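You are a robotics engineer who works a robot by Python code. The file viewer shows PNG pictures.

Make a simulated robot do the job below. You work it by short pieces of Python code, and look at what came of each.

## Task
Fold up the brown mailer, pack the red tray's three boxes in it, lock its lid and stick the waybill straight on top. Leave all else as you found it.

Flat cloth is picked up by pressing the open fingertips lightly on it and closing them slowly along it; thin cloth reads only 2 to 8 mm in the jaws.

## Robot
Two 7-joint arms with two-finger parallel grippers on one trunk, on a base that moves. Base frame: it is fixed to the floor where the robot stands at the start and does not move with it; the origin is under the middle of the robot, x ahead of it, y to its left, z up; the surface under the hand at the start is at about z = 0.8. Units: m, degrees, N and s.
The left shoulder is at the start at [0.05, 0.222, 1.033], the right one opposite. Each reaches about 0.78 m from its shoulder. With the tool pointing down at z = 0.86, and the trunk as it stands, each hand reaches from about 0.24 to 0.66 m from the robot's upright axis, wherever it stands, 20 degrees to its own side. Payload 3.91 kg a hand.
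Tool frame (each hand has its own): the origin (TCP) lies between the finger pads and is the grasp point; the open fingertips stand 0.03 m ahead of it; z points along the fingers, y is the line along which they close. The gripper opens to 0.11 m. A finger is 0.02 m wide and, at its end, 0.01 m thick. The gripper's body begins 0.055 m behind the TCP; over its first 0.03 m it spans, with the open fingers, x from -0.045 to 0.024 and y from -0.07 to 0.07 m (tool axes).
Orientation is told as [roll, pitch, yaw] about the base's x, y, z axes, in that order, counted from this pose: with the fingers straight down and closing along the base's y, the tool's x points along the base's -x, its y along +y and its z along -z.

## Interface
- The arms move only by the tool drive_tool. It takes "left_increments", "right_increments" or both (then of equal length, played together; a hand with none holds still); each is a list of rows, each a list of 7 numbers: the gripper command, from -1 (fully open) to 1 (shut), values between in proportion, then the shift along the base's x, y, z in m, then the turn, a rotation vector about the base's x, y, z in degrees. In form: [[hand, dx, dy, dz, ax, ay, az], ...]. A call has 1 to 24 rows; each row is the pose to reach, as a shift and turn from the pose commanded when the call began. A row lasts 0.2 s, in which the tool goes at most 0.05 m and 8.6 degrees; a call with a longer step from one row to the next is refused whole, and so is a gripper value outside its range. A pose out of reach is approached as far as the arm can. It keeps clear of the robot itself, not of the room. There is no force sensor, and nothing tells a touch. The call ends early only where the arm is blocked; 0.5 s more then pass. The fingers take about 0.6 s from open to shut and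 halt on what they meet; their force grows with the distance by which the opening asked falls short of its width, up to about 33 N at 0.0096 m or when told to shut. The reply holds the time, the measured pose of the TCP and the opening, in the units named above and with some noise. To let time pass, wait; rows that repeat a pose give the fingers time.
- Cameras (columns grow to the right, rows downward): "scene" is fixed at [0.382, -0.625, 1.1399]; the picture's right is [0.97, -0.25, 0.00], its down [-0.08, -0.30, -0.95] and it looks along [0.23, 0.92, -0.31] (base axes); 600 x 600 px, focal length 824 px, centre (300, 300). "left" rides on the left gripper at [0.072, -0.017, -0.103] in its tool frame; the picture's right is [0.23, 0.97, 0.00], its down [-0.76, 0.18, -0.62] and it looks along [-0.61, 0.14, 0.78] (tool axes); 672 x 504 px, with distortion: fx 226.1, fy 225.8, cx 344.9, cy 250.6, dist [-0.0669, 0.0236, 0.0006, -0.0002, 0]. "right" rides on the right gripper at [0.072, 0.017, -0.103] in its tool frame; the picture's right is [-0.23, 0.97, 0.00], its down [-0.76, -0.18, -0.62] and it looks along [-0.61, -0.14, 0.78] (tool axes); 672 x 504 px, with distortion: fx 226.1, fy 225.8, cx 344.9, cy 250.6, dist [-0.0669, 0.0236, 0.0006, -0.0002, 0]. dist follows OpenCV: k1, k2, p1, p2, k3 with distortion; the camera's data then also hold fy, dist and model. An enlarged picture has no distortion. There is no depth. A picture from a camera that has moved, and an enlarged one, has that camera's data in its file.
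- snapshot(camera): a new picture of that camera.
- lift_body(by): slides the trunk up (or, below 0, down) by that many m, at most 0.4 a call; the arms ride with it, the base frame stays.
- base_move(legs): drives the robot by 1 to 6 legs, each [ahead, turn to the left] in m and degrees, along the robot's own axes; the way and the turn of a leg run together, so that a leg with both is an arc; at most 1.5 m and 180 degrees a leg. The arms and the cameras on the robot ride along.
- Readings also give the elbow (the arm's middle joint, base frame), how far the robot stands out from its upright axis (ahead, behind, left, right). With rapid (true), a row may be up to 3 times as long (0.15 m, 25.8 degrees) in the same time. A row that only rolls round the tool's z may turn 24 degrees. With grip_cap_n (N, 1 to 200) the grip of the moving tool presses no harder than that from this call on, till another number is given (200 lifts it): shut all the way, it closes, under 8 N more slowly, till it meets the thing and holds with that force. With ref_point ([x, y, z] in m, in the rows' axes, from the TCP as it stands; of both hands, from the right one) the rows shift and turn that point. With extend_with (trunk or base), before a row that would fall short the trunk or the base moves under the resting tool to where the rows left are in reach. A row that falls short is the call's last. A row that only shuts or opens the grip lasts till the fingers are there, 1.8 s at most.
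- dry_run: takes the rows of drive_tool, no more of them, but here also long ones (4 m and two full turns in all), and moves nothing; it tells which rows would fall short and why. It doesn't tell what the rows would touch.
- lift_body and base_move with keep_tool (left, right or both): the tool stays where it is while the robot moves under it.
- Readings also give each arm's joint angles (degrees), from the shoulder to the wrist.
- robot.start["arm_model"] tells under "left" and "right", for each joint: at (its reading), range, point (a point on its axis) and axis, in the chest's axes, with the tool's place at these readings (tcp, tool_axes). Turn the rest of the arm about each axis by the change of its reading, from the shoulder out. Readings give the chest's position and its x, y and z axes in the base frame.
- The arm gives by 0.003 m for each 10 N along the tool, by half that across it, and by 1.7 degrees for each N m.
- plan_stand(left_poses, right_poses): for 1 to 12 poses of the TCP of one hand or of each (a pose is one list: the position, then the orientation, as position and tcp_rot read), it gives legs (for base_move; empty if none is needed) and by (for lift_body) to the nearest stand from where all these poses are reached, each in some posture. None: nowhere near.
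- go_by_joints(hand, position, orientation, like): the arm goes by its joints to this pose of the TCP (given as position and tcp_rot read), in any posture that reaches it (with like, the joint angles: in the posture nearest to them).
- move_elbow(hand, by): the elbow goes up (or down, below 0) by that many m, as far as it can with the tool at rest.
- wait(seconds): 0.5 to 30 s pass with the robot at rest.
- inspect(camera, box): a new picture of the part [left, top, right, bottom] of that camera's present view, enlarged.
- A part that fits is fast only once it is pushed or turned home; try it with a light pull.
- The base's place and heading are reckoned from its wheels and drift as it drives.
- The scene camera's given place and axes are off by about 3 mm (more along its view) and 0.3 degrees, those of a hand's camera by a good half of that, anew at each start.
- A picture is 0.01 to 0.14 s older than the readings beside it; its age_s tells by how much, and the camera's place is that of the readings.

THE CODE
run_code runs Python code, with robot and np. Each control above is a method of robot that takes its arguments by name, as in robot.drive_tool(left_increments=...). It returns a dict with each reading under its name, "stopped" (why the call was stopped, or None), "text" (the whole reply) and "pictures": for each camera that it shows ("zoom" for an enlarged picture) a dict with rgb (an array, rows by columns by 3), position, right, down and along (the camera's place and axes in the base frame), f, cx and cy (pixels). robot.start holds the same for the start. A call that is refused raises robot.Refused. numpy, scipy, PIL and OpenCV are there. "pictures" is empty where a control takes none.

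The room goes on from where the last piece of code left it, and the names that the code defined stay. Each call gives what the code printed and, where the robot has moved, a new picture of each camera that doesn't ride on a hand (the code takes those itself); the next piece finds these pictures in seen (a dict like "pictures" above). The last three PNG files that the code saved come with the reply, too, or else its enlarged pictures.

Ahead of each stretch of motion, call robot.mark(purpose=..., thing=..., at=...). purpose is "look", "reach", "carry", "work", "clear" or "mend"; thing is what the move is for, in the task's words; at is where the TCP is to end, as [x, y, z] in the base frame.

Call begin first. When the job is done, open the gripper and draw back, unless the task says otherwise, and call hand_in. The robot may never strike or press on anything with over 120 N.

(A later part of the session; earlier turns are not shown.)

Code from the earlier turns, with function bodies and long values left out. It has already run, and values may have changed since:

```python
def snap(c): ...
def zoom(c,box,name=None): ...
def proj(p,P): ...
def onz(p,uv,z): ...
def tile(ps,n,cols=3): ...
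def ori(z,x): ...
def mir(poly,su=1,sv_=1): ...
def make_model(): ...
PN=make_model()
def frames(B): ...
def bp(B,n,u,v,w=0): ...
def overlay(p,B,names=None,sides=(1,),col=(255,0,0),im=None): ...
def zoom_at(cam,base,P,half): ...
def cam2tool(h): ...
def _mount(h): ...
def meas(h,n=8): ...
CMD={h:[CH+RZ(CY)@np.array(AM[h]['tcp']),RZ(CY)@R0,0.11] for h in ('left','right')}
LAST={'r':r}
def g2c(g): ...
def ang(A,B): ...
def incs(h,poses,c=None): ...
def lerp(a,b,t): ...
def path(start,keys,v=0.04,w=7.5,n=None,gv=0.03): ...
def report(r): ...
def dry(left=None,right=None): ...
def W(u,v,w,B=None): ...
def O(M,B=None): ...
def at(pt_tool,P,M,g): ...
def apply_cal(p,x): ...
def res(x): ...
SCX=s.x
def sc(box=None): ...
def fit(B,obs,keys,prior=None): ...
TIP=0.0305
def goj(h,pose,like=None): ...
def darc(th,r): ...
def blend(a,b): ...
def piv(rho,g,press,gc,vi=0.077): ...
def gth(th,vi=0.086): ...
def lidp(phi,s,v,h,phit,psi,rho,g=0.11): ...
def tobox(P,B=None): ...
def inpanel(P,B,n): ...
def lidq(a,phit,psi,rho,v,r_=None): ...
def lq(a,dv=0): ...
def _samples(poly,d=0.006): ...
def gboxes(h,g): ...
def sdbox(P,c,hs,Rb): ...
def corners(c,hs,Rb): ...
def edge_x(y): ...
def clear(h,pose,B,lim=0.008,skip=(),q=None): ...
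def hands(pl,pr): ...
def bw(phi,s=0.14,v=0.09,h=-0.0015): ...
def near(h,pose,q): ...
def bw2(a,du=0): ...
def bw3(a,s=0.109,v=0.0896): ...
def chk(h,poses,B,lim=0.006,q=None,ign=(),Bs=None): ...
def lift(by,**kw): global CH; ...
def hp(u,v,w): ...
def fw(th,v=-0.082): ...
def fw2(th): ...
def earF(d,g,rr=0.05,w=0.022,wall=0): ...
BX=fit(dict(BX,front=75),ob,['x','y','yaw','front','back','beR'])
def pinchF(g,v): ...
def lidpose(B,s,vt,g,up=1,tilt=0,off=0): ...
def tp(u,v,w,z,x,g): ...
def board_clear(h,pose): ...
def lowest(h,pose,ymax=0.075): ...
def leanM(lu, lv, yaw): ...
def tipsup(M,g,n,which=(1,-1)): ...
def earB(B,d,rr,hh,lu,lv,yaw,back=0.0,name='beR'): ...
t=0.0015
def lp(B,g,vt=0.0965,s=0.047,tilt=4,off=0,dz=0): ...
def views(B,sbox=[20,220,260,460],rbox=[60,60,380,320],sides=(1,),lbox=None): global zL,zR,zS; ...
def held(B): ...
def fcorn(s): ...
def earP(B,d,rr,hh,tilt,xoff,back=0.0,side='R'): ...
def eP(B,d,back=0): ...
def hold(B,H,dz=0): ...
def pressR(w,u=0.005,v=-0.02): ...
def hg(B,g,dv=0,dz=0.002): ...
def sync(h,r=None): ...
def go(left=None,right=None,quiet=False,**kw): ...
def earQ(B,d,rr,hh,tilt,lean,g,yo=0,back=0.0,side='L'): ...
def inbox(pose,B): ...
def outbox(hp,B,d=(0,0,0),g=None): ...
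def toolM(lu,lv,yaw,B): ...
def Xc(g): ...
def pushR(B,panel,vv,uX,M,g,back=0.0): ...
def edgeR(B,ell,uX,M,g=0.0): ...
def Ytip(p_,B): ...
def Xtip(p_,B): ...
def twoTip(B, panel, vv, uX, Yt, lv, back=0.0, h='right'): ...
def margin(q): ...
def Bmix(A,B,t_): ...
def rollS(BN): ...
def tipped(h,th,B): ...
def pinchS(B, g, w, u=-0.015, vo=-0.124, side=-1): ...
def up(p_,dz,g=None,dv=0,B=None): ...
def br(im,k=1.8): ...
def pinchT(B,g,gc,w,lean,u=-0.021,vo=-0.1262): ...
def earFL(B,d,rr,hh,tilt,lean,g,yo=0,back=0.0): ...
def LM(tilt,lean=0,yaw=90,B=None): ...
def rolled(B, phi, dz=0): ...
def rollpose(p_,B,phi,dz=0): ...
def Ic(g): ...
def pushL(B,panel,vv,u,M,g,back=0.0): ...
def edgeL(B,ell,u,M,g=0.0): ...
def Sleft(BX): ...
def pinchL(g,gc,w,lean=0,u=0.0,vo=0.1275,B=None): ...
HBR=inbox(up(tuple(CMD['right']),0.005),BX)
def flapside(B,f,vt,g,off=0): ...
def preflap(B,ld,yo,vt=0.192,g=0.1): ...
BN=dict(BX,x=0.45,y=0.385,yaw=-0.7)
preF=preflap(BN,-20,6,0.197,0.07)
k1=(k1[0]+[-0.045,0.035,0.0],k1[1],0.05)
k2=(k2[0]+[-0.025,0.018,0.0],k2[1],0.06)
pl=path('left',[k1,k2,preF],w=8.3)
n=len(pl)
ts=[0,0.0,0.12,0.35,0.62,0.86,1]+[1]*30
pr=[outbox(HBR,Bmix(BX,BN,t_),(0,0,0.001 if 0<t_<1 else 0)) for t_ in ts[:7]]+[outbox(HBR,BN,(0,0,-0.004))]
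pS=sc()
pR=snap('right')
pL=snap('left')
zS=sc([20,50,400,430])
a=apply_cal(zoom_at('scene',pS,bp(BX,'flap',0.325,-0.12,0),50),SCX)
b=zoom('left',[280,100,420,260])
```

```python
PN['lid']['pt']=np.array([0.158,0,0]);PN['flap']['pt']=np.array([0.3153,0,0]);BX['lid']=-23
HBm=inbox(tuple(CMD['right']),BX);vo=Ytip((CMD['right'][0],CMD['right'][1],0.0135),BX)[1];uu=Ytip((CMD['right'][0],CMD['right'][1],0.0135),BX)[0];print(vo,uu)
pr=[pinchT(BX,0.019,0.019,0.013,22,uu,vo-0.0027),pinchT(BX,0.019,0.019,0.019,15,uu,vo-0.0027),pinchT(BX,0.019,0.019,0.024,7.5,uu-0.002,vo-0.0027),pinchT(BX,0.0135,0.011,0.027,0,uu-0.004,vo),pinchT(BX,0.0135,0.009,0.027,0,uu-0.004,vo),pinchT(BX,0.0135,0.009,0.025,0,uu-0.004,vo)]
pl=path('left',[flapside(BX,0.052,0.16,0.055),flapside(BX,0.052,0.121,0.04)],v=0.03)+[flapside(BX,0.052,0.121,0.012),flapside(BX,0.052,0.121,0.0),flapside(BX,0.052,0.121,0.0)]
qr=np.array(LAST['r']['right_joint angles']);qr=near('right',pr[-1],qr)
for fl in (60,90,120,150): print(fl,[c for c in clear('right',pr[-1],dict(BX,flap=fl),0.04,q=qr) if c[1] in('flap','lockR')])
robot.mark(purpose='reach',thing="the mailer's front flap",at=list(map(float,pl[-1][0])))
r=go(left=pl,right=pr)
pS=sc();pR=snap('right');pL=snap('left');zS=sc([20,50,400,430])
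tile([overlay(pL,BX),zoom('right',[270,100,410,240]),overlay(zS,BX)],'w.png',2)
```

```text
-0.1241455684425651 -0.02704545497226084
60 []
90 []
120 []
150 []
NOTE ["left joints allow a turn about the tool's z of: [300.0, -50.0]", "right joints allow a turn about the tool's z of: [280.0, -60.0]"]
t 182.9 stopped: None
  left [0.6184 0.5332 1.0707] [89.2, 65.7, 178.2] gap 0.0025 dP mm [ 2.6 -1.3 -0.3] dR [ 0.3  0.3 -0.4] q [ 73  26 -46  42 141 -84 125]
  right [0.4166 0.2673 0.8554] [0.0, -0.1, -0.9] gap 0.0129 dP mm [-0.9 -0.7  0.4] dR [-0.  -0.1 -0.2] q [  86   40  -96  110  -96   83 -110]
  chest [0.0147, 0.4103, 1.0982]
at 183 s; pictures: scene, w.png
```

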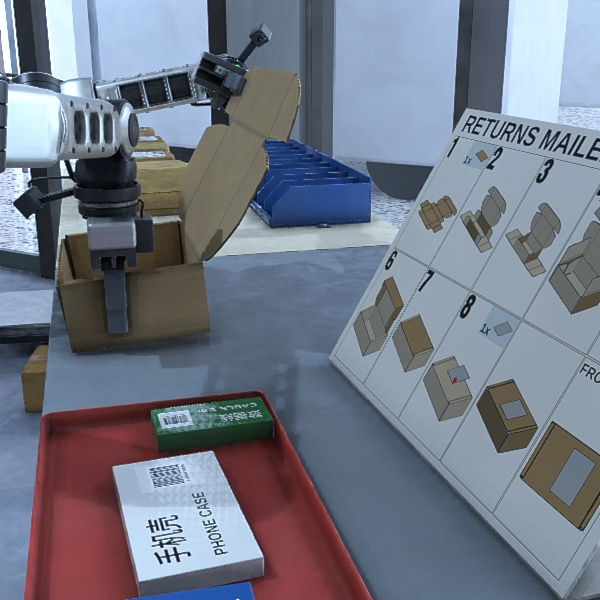

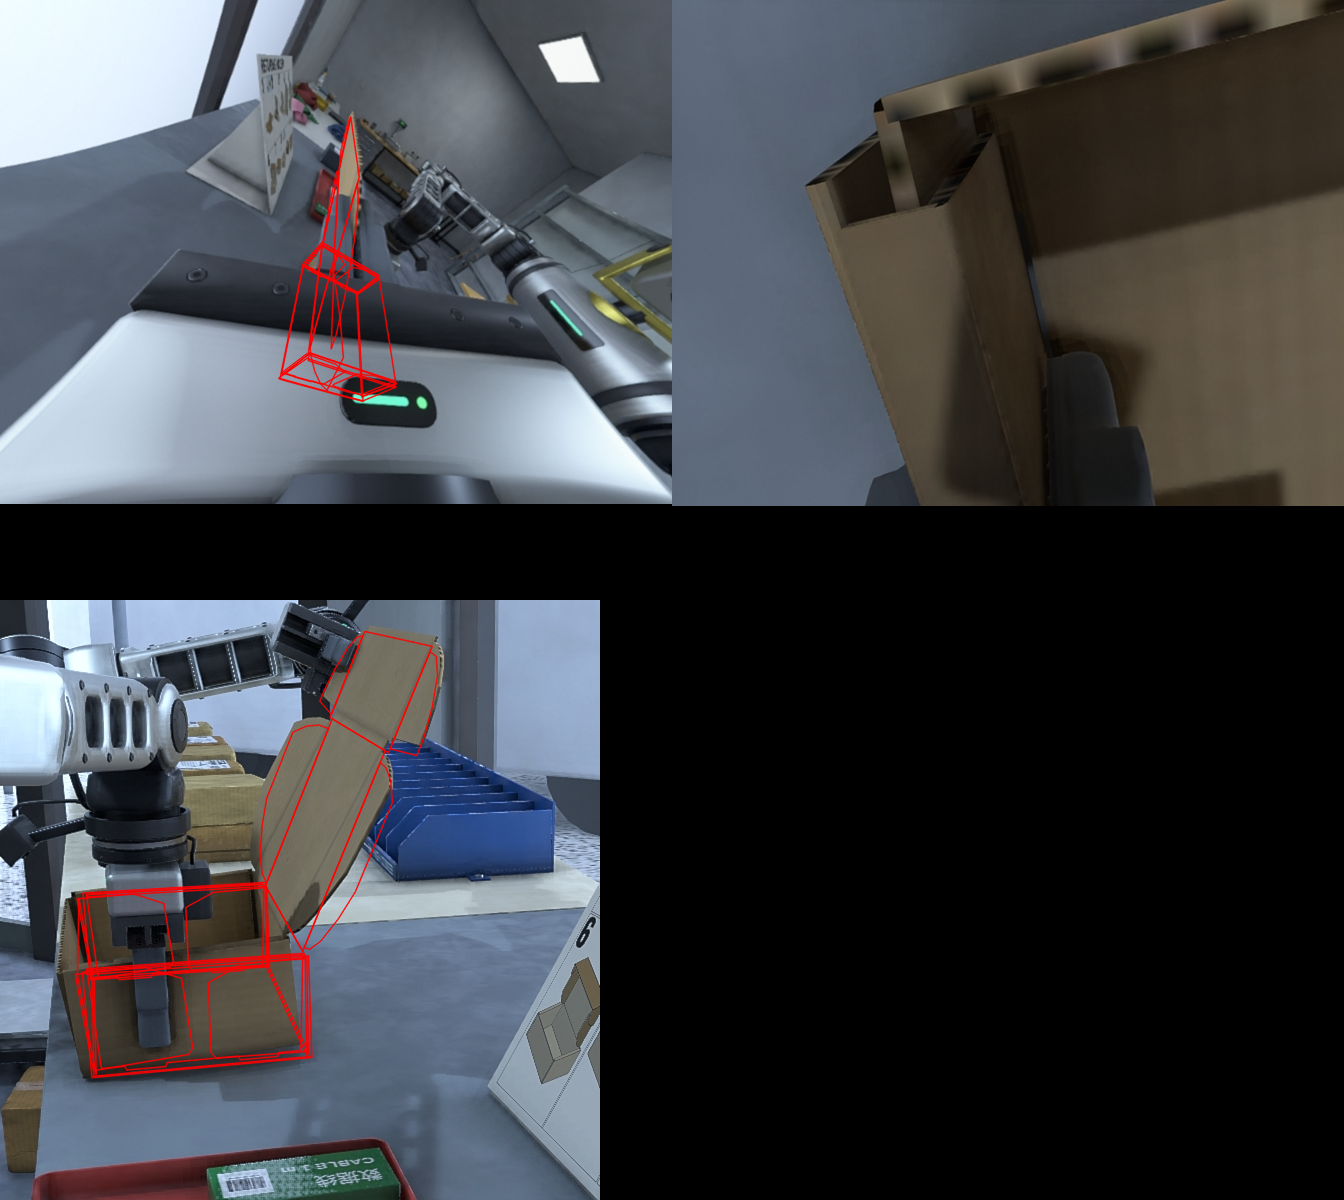

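```python
zS2=sc([40,230,240,380])
obs=[(zS,(82,478),'outR',(-0.0795,-0.1225,-t)),(zS,(301,443),'outR',(0.0795,-0.1225,-t)),(zS,(75,369),'outR',(-0.0795,-0.2015,0)),(zS,(291,338),'outR',(0.0795,-0.2015,0)),(zS,(71,292),'outL',(-0.0795,0.2015,0)),(zS,(252,269),'outL',(0.0795,0.2015,0)),(zS,(58,372),'front',(-0.156,-0.1155,0)),
 (zS,(440,39),'flap',(0.389,-0.119,0)),(zS,(419,150),'lockR',(0.322,-0.191,0)),(zS,(369,27),'flap',(0.389,0.119,0)),(zS,(330,116),'lid',(0.305,0.108,0))]
Bt=fit(dict(BX,pitch=-4,zt=0.806),obs,['x','y','zt','yaw','pitch','lid','flap','front'])
print(tobox(bp(Bt,'base',-0.078,-0.12,-t)),tobox(bp(Bt,'base',0.078,-0.12,-t)))
print(inpanel(CMD['left'][0]+CMD['left'][1][:,2]*TIP,Bt,'flap'))
tile([overlay(zS,Bt),overlay(zS2,Bt)],'w.png',2)
```

```text
{'x': np.float64(0.4444), 'y': np.float64(0.3795), 'zt': np.float64(0.8087), 'yaw': np.float64(-0.9751), 'pitch': np.float64(-4.3272), 'lid': np.float64(-31.9978), 'flap': np.float64(1.7033), 'front': np.float64(85.7195)} res mm [[0.4, -0.1], [2.3, -0.3], [-8.1, 1.9], [0.6, 1.0], [-1.5, -1.0], [0.8, -1.6], [-0.1, -0.5], [-1.9, 1.6], [0.1, -4.6], [0.5, 0.1], [-0.2, 2.0]]
[-0.0837 -0.1252  0.0033] [ 0.0718 -0.1259  0.0151]
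[ 0.3575  0.1274 -0.0013]
at 183 s; pictures: w.png
```

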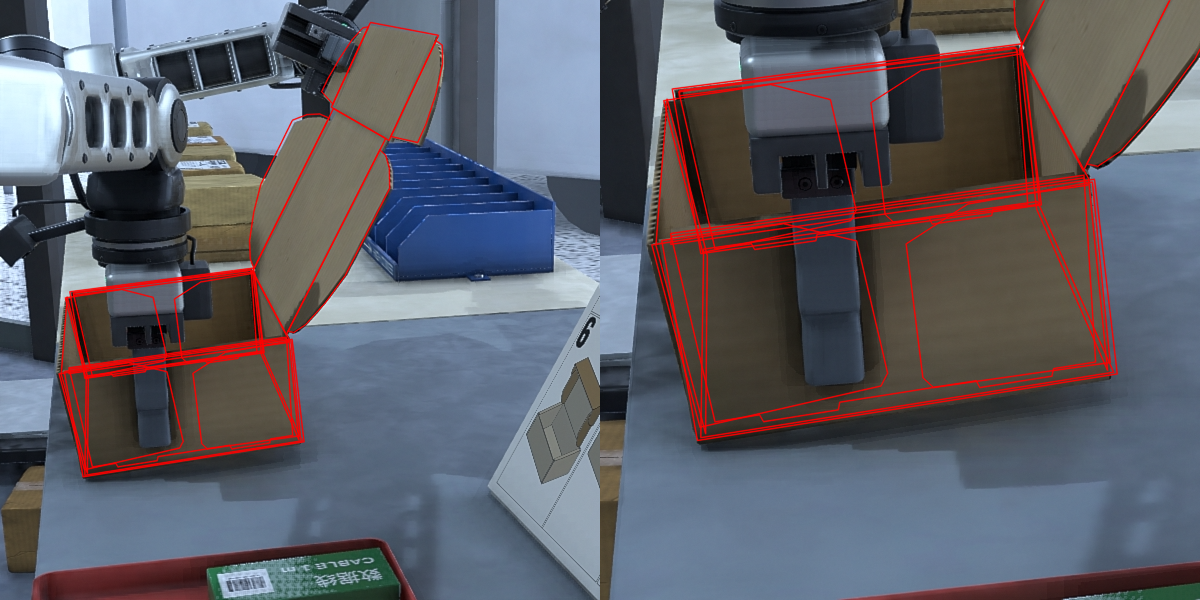

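```python
obs[2]=(zS,(70,371),'outR',(-0.0795,-0.2015,0))
Bt=fit(dict(Bt,y=0.385,yaw=-0.8),[o_ for i,o_ in enumerate(obs) if i!=2],['x','zt','pitch','lid','flap'])
print(tobox(bp(Bt,'base',-0.078,-0.12,-t)),tobox(bp(Bt,'base',0.078,-0.12,-t)))
def inframe(pose,B,n):
    Rl,tl=frames(B)[n];return (Rl.T@(pose[0]-tl),Rl.T@pose[1],pose[2])
def outframe(hp,B,n,dz=0,g=None):
    Rl,tl=frames(B)[n];return (tl+Rl@hp[0]+[0,0,dz],Rl@hp[1],hp[2] if g is None else g)
HF=inframe(CMD['left'],Bt,'flap');HR=inframe(CMD['right'],Bt,'base');print(HF[0]+HF[1][:,2]*TIP,HF[1].round(3))
BN=dict(BX,x=Bt['x'],y=0.385,yaw=-0.8,lid=-26,flap=Bt['flap'],pitch=0)
pr=[outframe(HR,BN,'base',0.0005),outframe(HR,BN,'base',-0.003)]
fl=list(np.linspace(2,163,21))+[163]+list(np.linspace(163,98,9))[1:]
pl=[outframe(HF,BN,'flap')]+[outframe(HF,dict(BN,flap=f_,lid=np.interp(f_,[0,90],[-26,-20])),'flap') for f_ in fl[1:]]
print(len(pl),max(ang(a_[1],b_[1]) for a_,b_ in zip([CMD['left']]+pl,pl)))
dry(left=pl[:22],right=pr)
```

```text
{'x': np.float64(0.4447), 'zt': np.float64(0.8072), 'pitch': np.float64(-4.5241), 'lid': np.float64(-32.7029), 'flap': np.float64(2.2221)} res mm [[1.2, -0.4], [2.0, -1.1], [0.1, 0.7], [-1.8, -0.4], [-0.4, -1.6], [0.5, -0.3], [-2.0, 3.3], [0.4, -3.5], [-0.1, 1.9], [-0.5, 3.3]]
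[-0.0832 -0.1199  0.0016] [ 0.0723 -0.1202  0.0139]
[0.3589 0.1214 0.0002] [[ 0.999 -0.052  0.001]
 [ 0.001 -0.002 -1.   ]
 [ 0.052  0.999 -0.002]]
30 8.586666666666673
dry 22 every row is in reach
at 183 s; pictures: scene
```

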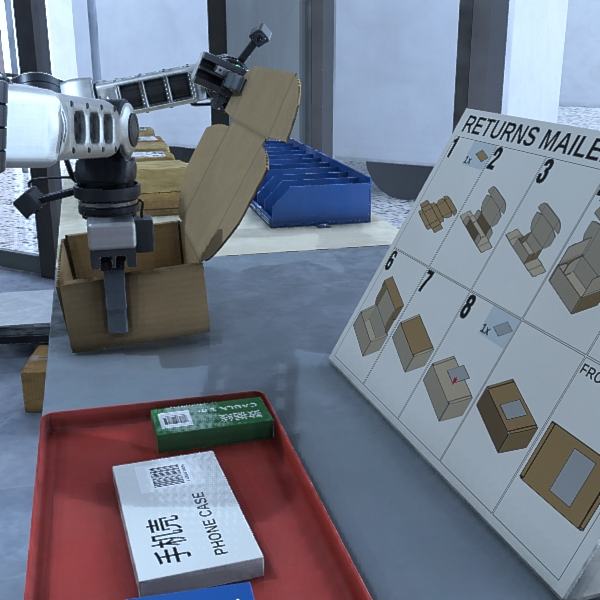

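```python
Mf=ori((0,-1,0),(1,0,0));HF=(np.array([0.3575,0.1214,0])-Mf[:,2]*TIP,Mf,0.0)
fl=np.linspace(4,163,22)
pl=[outframe(HF,dict(BN,flap=f_,lid=np.interp(f_,[0,90],[-26,-20])),'flap') for f_ in fl]
pl=[pl[0]]+pl
print(ang(CMD['left'][1],pl[0][1]),pl[0][0]-CMD['left'][0])
robot.mark(purpose='work',thing="the mailer's front flap (crease it)",at=list(map(float,pl[-1][0])))
r=go(left=pl,right=pr)
BX.update(BN,flap=163,lid=-20)
pS=sc();pR=snap('right');pL=snap('left');zS=sc([20,50,400,430])
tile([overlay(pL,BX),zS,overlay(zS,BX)],'w.png',2)
```

```text
1.2706077432301184 [-0.0026  0.0001 -0.0106]
NOTE ["left joints allow a turn about the tool's z of: [140.0, -220.0]", "right joints allow a turn about the tool's z of: [280.0, -50.0]"]
t 188.0 stopped: None
  left [0.5566 0.5334 0.9918] [-89.6, -51.3, -1.3] gap 0.0023 dP mm [ 0.1 -2.  -2.8] dR [ 0.3  0.7 -0.2] q [ 46  24 -18  66 119 -85 -34]
  right [0.4214 0.2704 0.8493] [0.7, 3.9, -0.9] gap 0.0129 dP mm [0.1 2.5 3.2] dR [ 0.7 -0.6 -0.3] q [  86   39  -96  106  -92   84 -113]
  chest [0.0145, 0.4103, 1.0978]
at 188 s; pictures: scene, w.png
```

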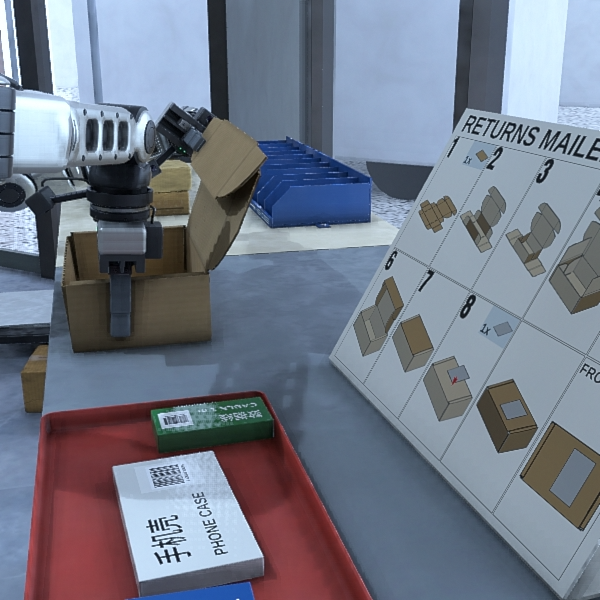

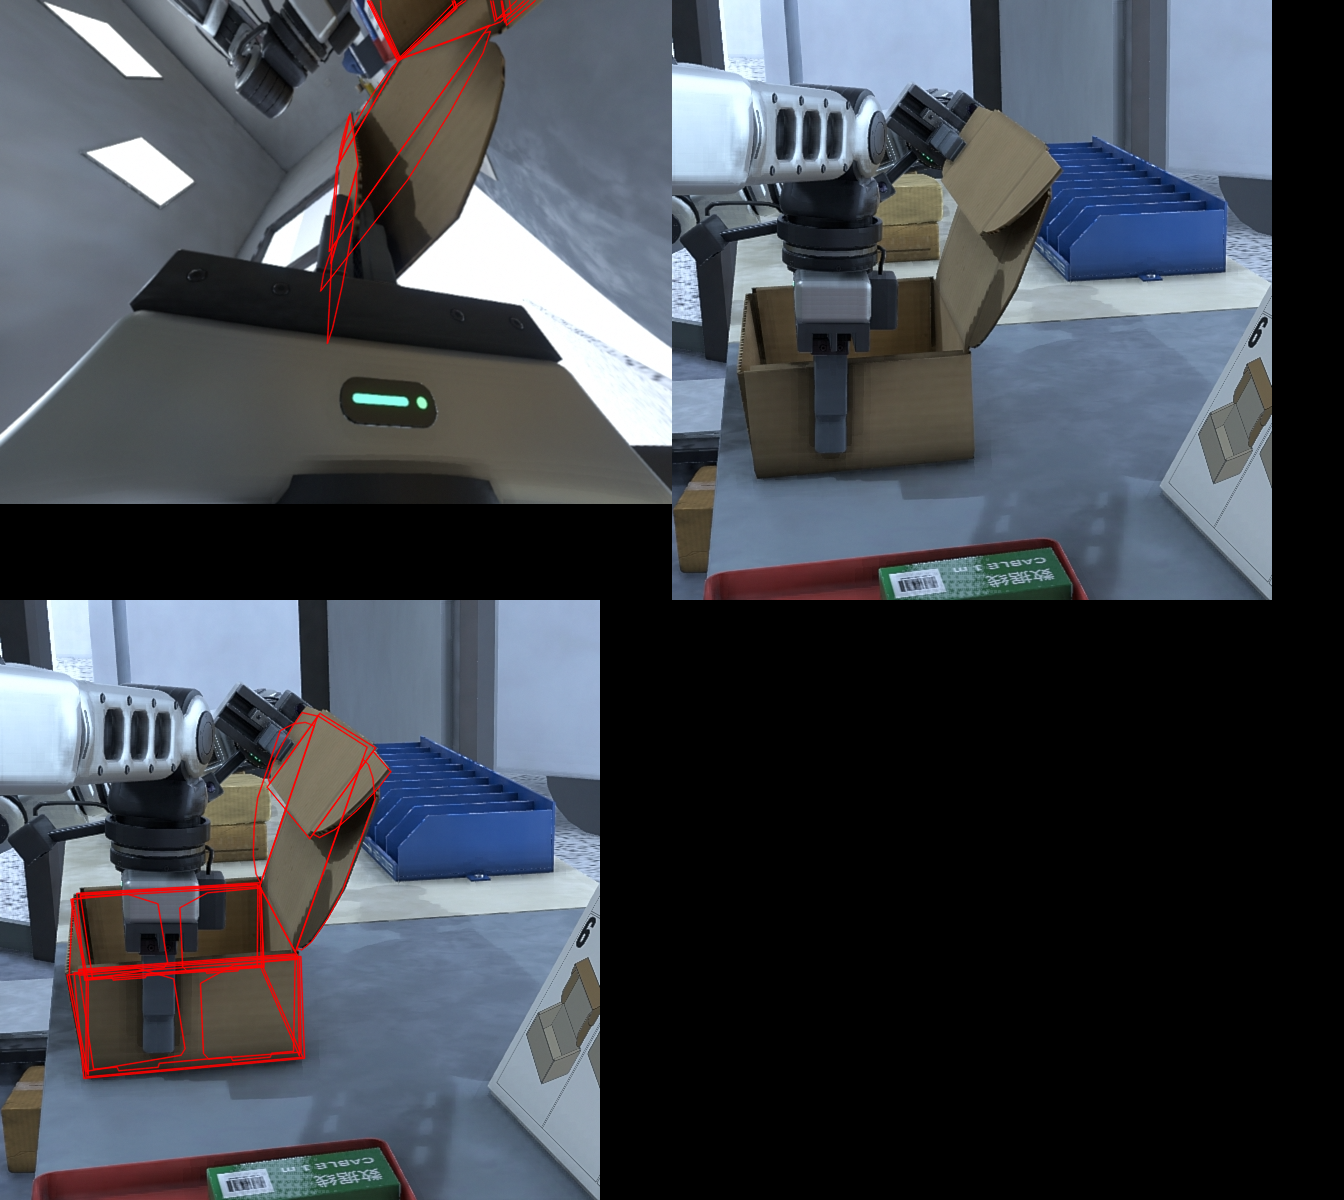

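```python
zT=sc([20,380,400,600]);print(zT['rgb'].shape)
a=sc([90,430,290,600]);b=sc([130,380,300,470])
tile([a,b],'w.png',2);print(a['rgb'].shape,b['rgb'].shape)
```

```text
(600, 600, 3)
(600, 600, 3) (600, 600, 3)
at 188 s; pictures: w.png
```

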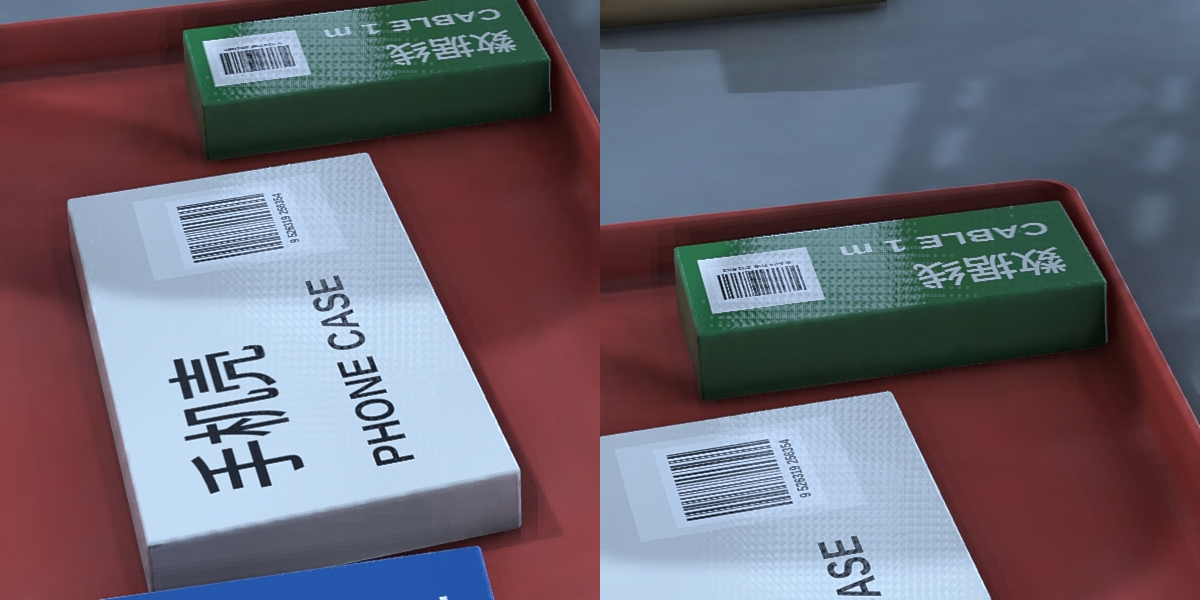

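```python
import inspect as _ins
print(BX)
print({h:(np.round(CMD[h][0],4),np.round(CMD[h][1],3).tolist(),CMD[h][2]) for h in CMD})
p=snap('scene'); l=snap('left'); r_=snap('right')
tile([p,l,r_],'w.png',3)
```

```text
{'x': np.float64(0.4446504632810823), 'y': 0.385, 'yaw': -0.8, 'zt': 0.7995, 'back': 89, 'lid': -20, 'dustL': 12, 'beL': 90, 'beR': 90, 'front': 85, 'feR': 90, 'dustR': 0, 'flap': 163, 'outR': 90, 'topR': 90, 'inR': 90, 'feL': 90, 'outL': 90, 'topL': 90, 'inL': 90, 'pitch': 0}
{'left': (array([0.5565, 0.5354, 0.9946]), [[-0.616, 0.788, -0.014], [0.009, -0.011, -1.0], [-0.788, -0.616, 0.0]], 0.0), 'right': (array([0.4213, 0.2679, 0.8461]), [[-0.997, 0.012, -0.079], [0.012, 1.0, 0.001], [0.079, 0.0, -0.997]], 0.009)}
at 188 s; pictures: none, as the robot has not moved
```

View w.png

```text
The path w.png is not an absolute path, it should start with `/`. Maybe you meant /w.png?
```

```python
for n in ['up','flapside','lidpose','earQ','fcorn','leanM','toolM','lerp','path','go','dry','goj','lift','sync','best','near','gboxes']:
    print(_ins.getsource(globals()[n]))
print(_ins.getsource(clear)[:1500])
tile([p,l,r_],'w.png',3)
```

```text
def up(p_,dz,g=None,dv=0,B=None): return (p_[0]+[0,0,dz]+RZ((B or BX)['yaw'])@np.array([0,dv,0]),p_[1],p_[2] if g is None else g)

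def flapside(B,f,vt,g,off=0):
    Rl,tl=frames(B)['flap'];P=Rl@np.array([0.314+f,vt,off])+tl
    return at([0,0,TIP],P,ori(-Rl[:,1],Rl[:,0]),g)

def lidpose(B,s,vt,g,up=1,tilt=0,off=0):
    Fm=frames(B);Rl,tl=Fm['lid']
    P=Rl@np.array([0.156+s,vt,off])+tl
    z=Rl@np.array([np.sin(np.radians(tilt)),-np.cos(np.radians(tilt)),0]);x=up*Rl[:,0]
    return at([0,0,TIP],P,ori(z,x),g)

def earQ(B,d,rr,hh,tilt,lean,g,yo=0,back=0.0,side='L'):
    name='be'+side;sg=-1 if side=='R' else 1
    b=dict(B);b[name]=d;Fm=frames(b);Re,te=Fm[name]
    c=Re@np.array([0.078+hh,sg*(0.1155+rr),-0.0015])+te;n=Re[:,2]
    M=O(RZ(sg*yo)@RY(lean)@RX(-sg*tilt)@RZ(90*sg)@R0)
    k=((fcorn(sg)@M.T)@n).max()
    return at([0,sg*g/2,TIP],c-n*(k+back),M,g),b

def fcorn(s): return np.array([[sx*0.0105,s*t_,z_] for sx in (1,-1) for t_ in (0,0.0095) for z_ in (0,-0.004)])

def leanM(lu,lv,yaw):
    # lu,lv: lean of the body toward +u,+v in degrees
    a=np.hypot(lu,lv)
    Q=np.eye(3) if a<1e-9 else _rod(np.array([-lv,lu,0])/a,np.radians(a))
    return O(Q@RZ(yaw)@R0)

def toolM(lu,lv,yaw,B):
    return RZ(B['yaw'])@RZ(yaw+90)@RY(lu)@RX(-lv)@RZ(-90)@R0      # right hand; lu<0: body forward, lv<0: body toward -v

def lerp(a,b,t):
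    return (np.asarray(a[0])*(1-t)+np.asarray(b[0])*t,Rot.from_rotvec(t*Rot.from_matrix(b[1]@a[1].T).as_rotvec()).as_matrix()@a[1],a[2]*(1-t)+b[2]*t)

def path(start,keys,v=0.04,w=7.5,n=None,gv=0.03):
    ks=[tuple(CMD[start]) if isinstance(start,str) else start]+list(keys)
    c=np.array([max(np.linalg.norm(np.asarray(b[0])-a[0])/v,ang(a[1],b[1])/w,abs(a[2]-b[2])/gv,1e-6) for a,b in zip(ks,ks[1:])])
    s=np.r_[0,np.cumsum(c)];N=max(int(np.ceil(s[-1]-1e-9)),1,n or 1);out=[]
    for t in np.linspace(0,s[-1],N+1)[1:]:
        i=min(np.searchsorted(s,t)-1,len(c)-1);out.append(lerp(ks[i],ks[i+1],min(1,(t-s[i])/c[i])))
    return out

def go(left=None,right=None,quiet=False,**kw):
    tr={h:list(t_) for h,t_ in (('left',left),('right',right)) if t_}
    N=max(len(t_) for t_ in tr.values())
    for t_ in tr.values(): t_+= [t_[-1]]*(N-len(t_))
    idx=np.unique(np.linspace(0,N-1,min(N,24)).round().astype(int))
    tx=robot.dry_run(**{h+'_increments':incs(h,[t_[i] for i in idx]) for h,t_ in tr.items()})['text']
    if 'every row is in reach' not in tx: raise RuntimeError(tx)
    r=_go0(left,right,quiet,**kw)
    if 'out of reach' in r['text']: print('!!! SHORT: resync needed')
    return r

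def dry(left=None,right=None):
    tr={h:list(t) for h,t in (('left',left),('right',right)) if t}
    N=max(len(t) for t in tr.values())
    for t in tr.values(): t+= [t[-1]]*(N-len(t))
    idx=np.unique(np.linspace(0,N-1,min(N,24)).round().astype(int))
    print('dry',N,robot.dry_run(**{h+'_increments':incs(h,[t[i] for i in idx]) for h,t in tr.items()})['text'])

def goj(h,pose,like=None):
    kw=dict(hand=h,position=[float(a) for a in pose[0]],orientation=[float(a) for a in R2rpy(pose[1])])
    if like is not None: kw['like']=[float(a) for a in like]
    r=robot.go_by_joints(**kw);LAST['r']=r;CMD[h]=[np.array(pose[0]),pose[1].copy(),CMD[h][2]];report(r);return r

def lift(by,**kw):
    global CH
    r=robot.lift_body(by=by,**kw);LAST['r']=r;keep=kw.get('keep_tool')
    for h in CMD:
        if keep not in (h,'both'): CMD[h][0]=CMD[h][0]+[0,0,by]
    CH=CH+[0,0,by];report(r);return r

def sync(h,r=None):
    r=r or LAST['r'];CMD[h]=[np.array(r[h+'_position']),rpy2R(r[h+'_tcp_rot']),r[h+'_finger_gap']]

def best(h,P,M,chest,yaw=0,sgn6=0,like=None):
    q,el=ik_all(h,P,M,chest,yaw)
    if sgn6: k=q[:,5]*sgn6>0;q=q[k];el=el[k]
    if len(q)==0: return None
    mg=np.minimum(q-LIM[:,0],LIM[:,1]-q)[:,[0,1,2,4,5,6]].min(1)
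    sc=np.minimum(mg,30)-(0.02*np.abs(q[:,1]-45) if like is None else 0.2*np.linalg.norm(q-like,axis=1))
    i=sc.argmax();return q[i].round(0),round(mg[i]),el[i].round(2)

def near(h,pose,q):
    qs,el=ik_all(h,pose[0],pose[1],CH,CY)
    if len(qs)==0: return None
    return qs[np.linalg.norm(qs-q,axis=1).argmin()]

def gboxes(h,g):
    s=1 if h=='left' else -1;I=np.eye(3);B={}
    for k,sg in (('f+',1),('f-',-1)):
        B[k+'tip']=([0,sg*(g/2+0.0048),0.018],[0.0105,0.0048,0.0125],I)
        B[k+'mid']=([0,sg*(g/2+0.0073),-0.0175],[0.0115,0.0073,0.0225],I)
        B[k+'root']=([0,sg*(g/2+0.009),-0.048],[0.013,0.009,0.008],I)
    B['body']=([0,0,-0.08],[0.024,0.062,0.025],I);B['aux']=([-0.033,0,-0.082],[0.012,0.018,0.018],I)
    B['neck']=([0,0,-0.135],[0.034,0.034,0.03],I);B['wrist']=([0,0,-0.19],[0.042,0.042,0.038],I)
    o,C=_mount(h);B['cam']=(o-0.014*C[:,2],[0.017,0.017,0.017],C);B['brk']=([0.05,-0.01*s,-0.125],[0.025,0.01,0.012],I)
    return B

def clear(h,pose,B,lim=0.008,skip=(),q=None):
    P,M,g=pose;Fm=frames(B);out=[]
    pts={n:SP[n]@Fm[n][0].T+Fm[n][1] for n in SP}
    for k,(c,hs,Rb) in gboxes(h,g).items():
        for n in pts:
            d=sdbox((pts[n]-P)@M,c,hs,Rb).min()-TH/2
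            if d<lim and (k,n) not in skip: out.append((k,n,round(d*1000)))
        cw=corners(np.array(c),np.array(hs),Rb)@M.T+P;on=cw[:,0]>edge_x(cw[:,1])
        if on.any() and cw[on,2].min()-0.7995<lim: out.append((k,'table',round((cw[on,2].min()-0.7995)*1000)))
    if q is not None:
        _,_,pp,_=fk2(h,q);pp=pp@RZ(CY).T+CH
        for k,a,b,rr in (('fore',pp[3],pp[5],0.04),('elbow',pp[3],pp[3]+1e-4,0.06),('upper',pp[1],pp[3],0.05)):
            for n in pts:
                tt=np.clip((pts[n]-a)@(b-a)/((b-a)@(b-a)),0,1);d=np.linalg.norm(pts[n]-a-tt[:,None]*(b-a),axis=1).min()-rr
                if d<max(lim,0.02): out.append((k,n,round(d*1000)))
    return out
at 188 s; pictures: none, as the robot has not moved
```

```python
ps=sc(); l=snap('left'); r_=snap('right')
tile([overlay(ps,BX)],'s.png',1)
tile([l,r_],'w.png',2)
```

```text
at 188 s; pictures: s.png, w.png
```

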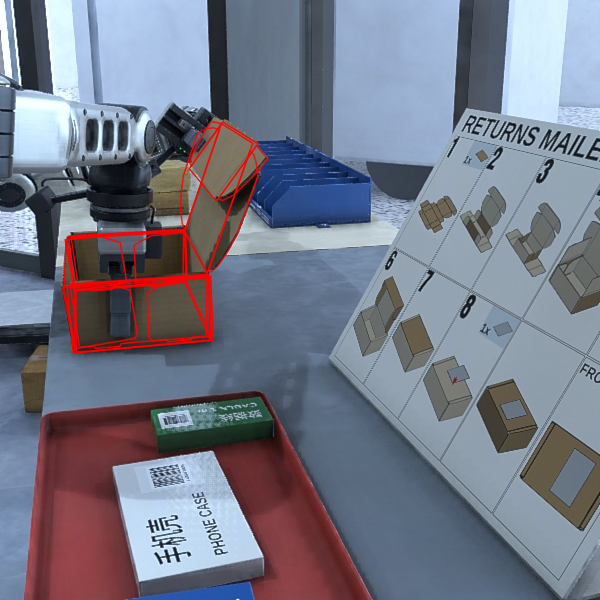

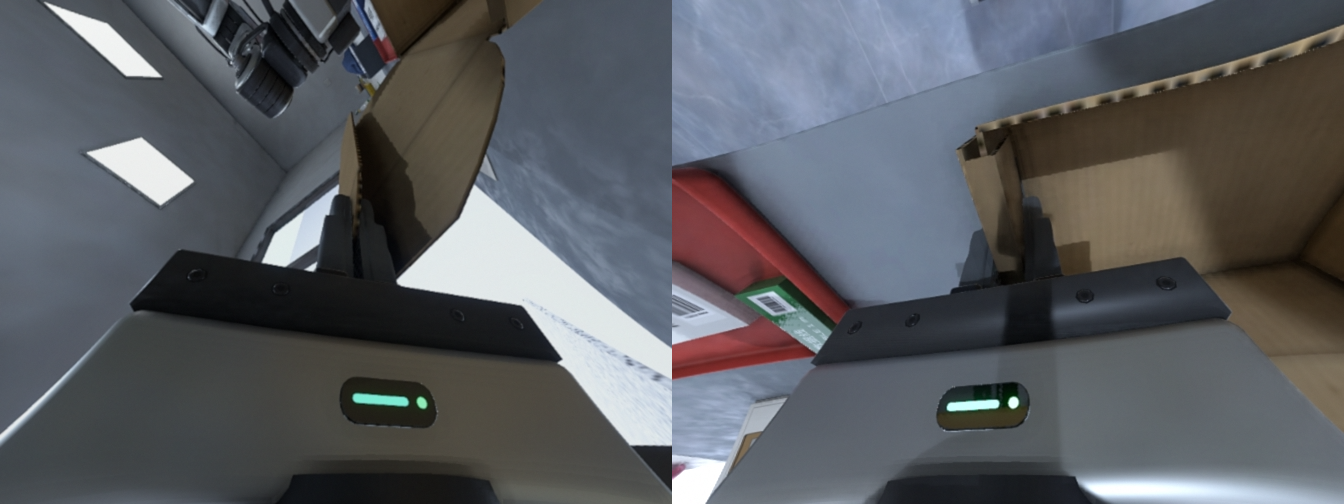

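```python
print(HF[0],HF[1].round(2),HF[2])
fs=np.linspace(163,95,10)[1:];ls=np.linspace(-20,-27,10)[1:]
Bs=[dict(BX,flap=f,lid=l_) for f,l_ in zip(fs,ls)]
tl=[outframe(HF,b_,'flap') for b_ in Bs]
print(np.round(outframe(HF,BX,'flap')[0]-CMD['left'][0],4))
dry(left=tl)
chk('left',tl,BX,Bs=Bs,ign=[('f','lockL'),('f','flap')])
for b_ in Bs[-1:]:
    print('flap edge',tobox(bp(b_,'flap',0.393,0)),'hinge',tobox(bp(b_,'flap',0.3153,0)),tl[-1][0])
```

```text
[0.3575 0.1519 0.    ] [[ 1. -0.  0.]
 [ 0.  0. -1.]
 [ 0.  1.  0.]] 0.0
[0. 0. 0.]
dry 9 every row is in reach
left 0 [ 47.  26. -19.  68. 121. -84. -26.] [('f+tip', 'dustL', -3), ('f+mid', 'dustL', -9), ('f-tip', 'dustL', 4), ('f-mid', 'dustL', -3)]
left 1 [ 46.  26. -19.  69. 121. -83. -17.] [('f+tip', 'dustL', 1), ('f+mid', 'dustL', -9), ('f-mid', 'dustL', 1)]
left 2 [ 46.  26. -19.  69. 121. -83.  -7.] [('f+tip', 'dustL', 3), ('f+mid', 'dustL', -5), ('f-mid', 'dustL', 5)]
left 3 [ 47.  26. -19.  70. 121. -83.   2.] [('f+mid', 'dustL', -3)]
left 4 [ 47.  26. -19.  70. 121. -83.  11.] [('f+mid', 'dustL', 1)]
left 5 [ 48.  26. -19.  70. 121. -83.  19.] [('f+mid', 'dustL', 4)]
left 8 [ 51.  26. -20.  67. 122. -83.  45.] []
flap edge [ 0.0817 -0.      0.2507] hinge [ 0.1532 -0.      0.2204] [0.5612 0.5353 1.0364]
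at 188 s; pictures: scene
```

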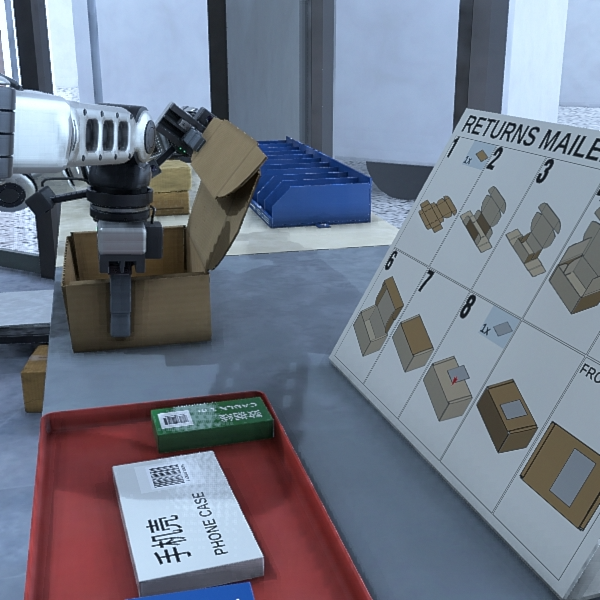

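```python
robot.mark(purpose='work',thing='mailer front flap',at=[float(x) for x in tl[-1][0]])
r=go(left=tl)
BX.update(flap=95,lid=-27,dustL=-10)
ps=sc(); l=snap('left'); r_=snap('right')
z=sc([40,90,320,370])
tile([overlay(z,BX),z],'s.png',2)
tile([l,r_],'w.png',2)
```

```text
NOTE ["left joints allow a turn about the tool's z of: [220.0, -140.0]"]
t 190.1 stopped: None
  left [0.5632 0.5334 1.0341] [-90.0, 23.2, -0.9] gap 0.0023 dP mm [ 2.  -1.9 -2.3] dR [ 0.   0.2 -0.1] q [ 54  30 -28  67 129 -80  42]
  right [0.4218 0.2695 0.8492] [0.3, 4.3, -1.0] gap 0.0128 dP mm [0.5 1.6 3.1] dR [ 0.3 -0.2 -0.3] q [  86   38  -96  105  -92   84 -113]
  chest [0.0146, 0.4104, 1.0979]
at 190 s; pictures: scene, s.png, w.png
```

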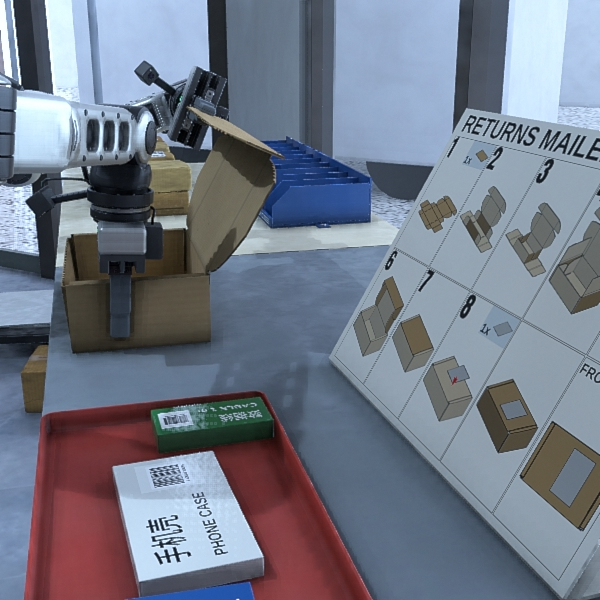

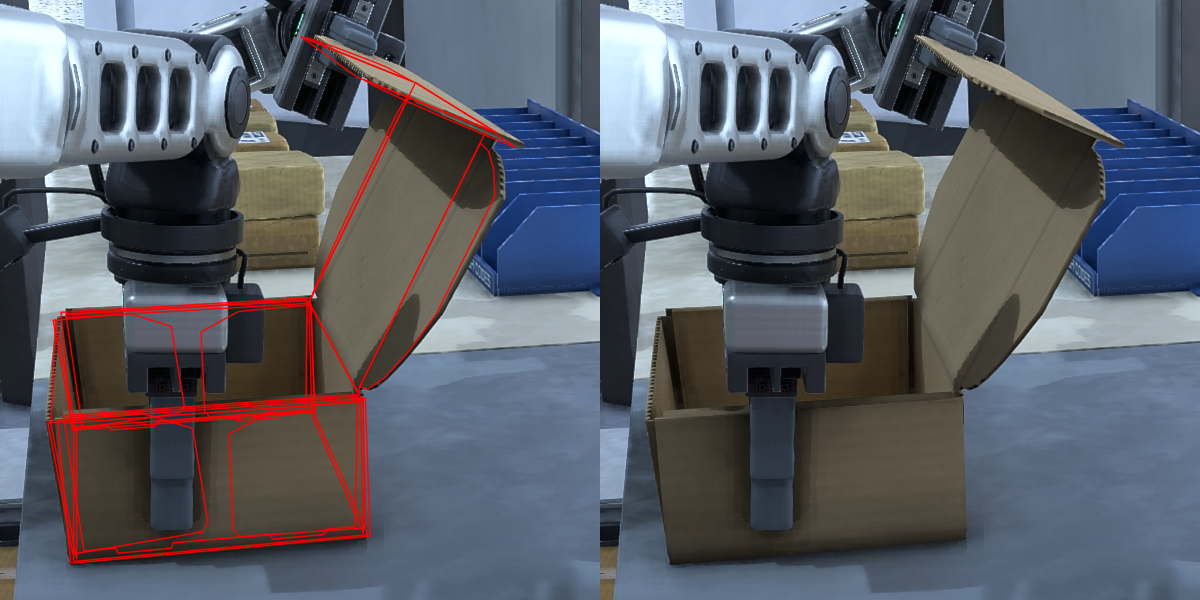

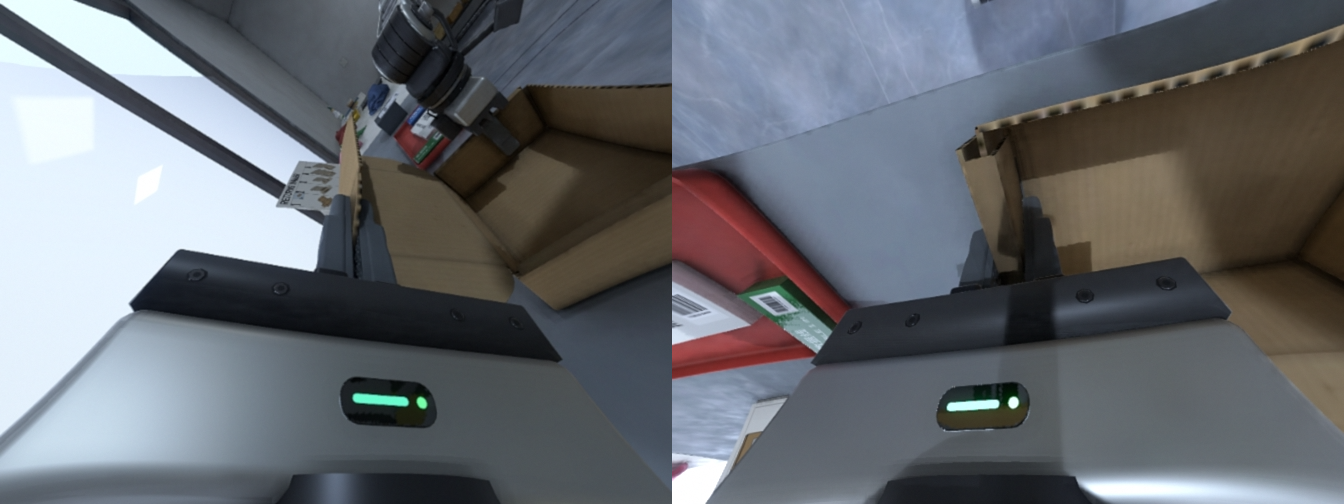

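```python
a=sc([90,430,290,600]); a2=sc([130,370,300,480])
print(a['rgb'].shape,a2['rgb'].shape)
tile([a,a2],'w.png',2)
top=[(68,200),(370,153),(521,470),(148,546)]
for zt in (0.8185,0.8205,0.8225):
    Pc=np.array([onz(a,uv,zt) for uv in top])
    print(zt,Pc.round(4).tolist(),np.linalg.norm(Pc-np.roll(Pc,-1,0),axis=1).round(4))
Pb=onz(a,(521,527),0.8025);print(Pb)
for zt in np.arange(0.816,0.826,0.001): print(round(zt,3),proj(a,[Pb[0],Pb[1],zt]).round(0))
```

```text
(600, 600, 3) (600, 600, 3)
0.8185 [[0.392, -0.0405, 0.8185], [0.4732, -0.0363, 0.8185], [0.4811, -0.1869, 0.8185], [0.4001, -0.1917, 0.8185]] [0.0813 0.1508 0.0811 0.1515]
0.8205 [[0.392, -0.0441, 0.8205], [0.4727, -0.04, 0.8205], [0.4805, -0.1896, 0.8205], [0.4, -0.1944, 0.8205]] [0.0808 0.1499 0.0806 0.1505]
0.8225 [[0.3919, -0.0478, 0.8225], [0.4721, -0.0436, 0.8225], [0.4799, -0.1924, 0.8225], [0.3999, -0.1972, 0.8225]] [0.0803 0.1489 0.0801 0.1496]
[ 0.4812 -0.1852  0.8025]
0.816 [520. 475.]
0.817 [520. 471.]
0.818 [520. 467.]
0.819 [520. 463.]
0.82 [520. 459.]
0.821 [520. 456.]
0.822 [520. 452.]
0.823 [520. 448.]
0.824 [520. 444.]
0.825 [520. 440.]
0.826 [519. 436.]
at 190 s; pictures: w.png
```

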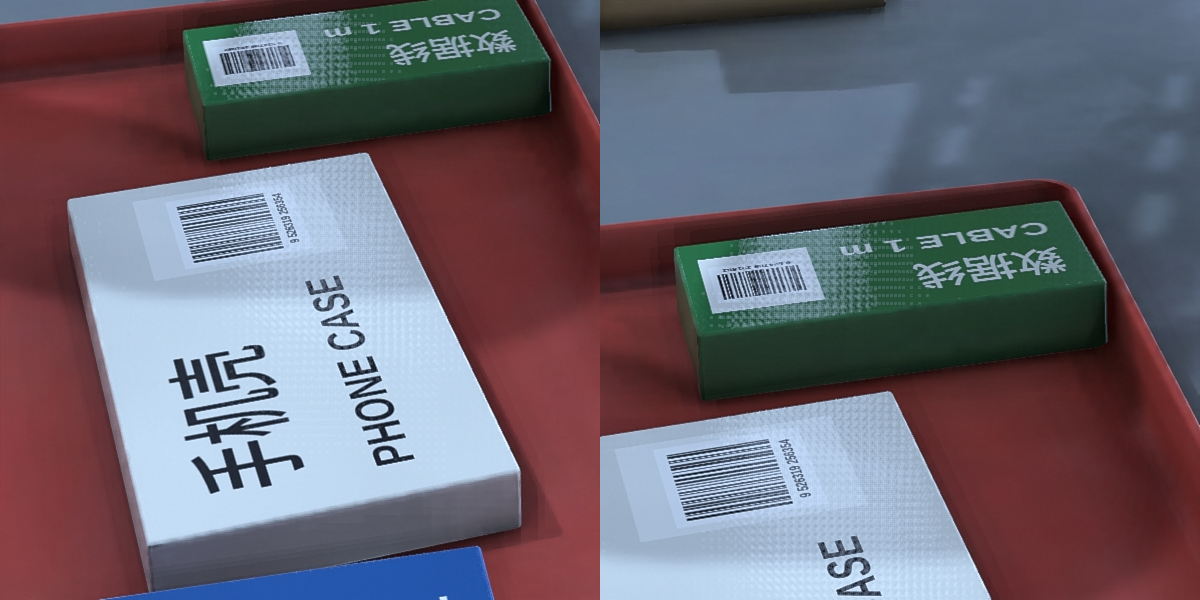

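```python
PC=dict(c=np.array([0.4368,-0.1122]),yaw=3.0,L=0.152,Wd=0.0815,H=0.015)
robot.mark(purpose='clear',thing='mailer right wall',at=[0.421,0.269,0.86])
P,M,g=CMD['right'];Pl,Ml,gl=CMD['left']
tr=[(P+[0,0.001,0.002],M,0.05),(P+[0,0.0015,0.003],M,0.05),(P+[0,0.0015,0.006],M,0.05)]
tl=[(Pl+np.array([0.0015,-0.001,-0.002])*k,Ml,gl) for k in (0.6,1,1)]
r=go(left=tl,right=tr)
l=snap('left'); r_=snap('right')
zl=zoom_at('left',l,W(0,-0.11,0.03),90); z=sc([40,190,260,370])
tile([br(zl,1.6),br(r_,1.4)],'w.png',2);tile([z],'s.png',1)
```

```text
NOTE ["left joints allow a turn about the tool's z of: [220.0, -140.0]", "right joints allow a turn about the tool's z of: [280.0, -50.0]"]
t 191.8 stopped: None
  left [0.5645 0.5354 1.0352] [-90.1, 22.9, -1.0] gap 0.0023 dP mm [1.8 1.1 0.8] dR [-0.1 -0.1 -0.2] q [ 54  30 -28  66 129 -80  42]
  right [0.4212 0.2692 0.8511] [-0.2, 4.4, -0.6] gap 0.0497 dP mm [-0.1 -0.2 -1. ] dR [-0.2 -0.1  0.1] q [  86   38  -96  105  -91   85 -113]
  chest [0.0146, 0.4103, 1.0979]
at 192 s; pictures: scene, w.png, s.png
```

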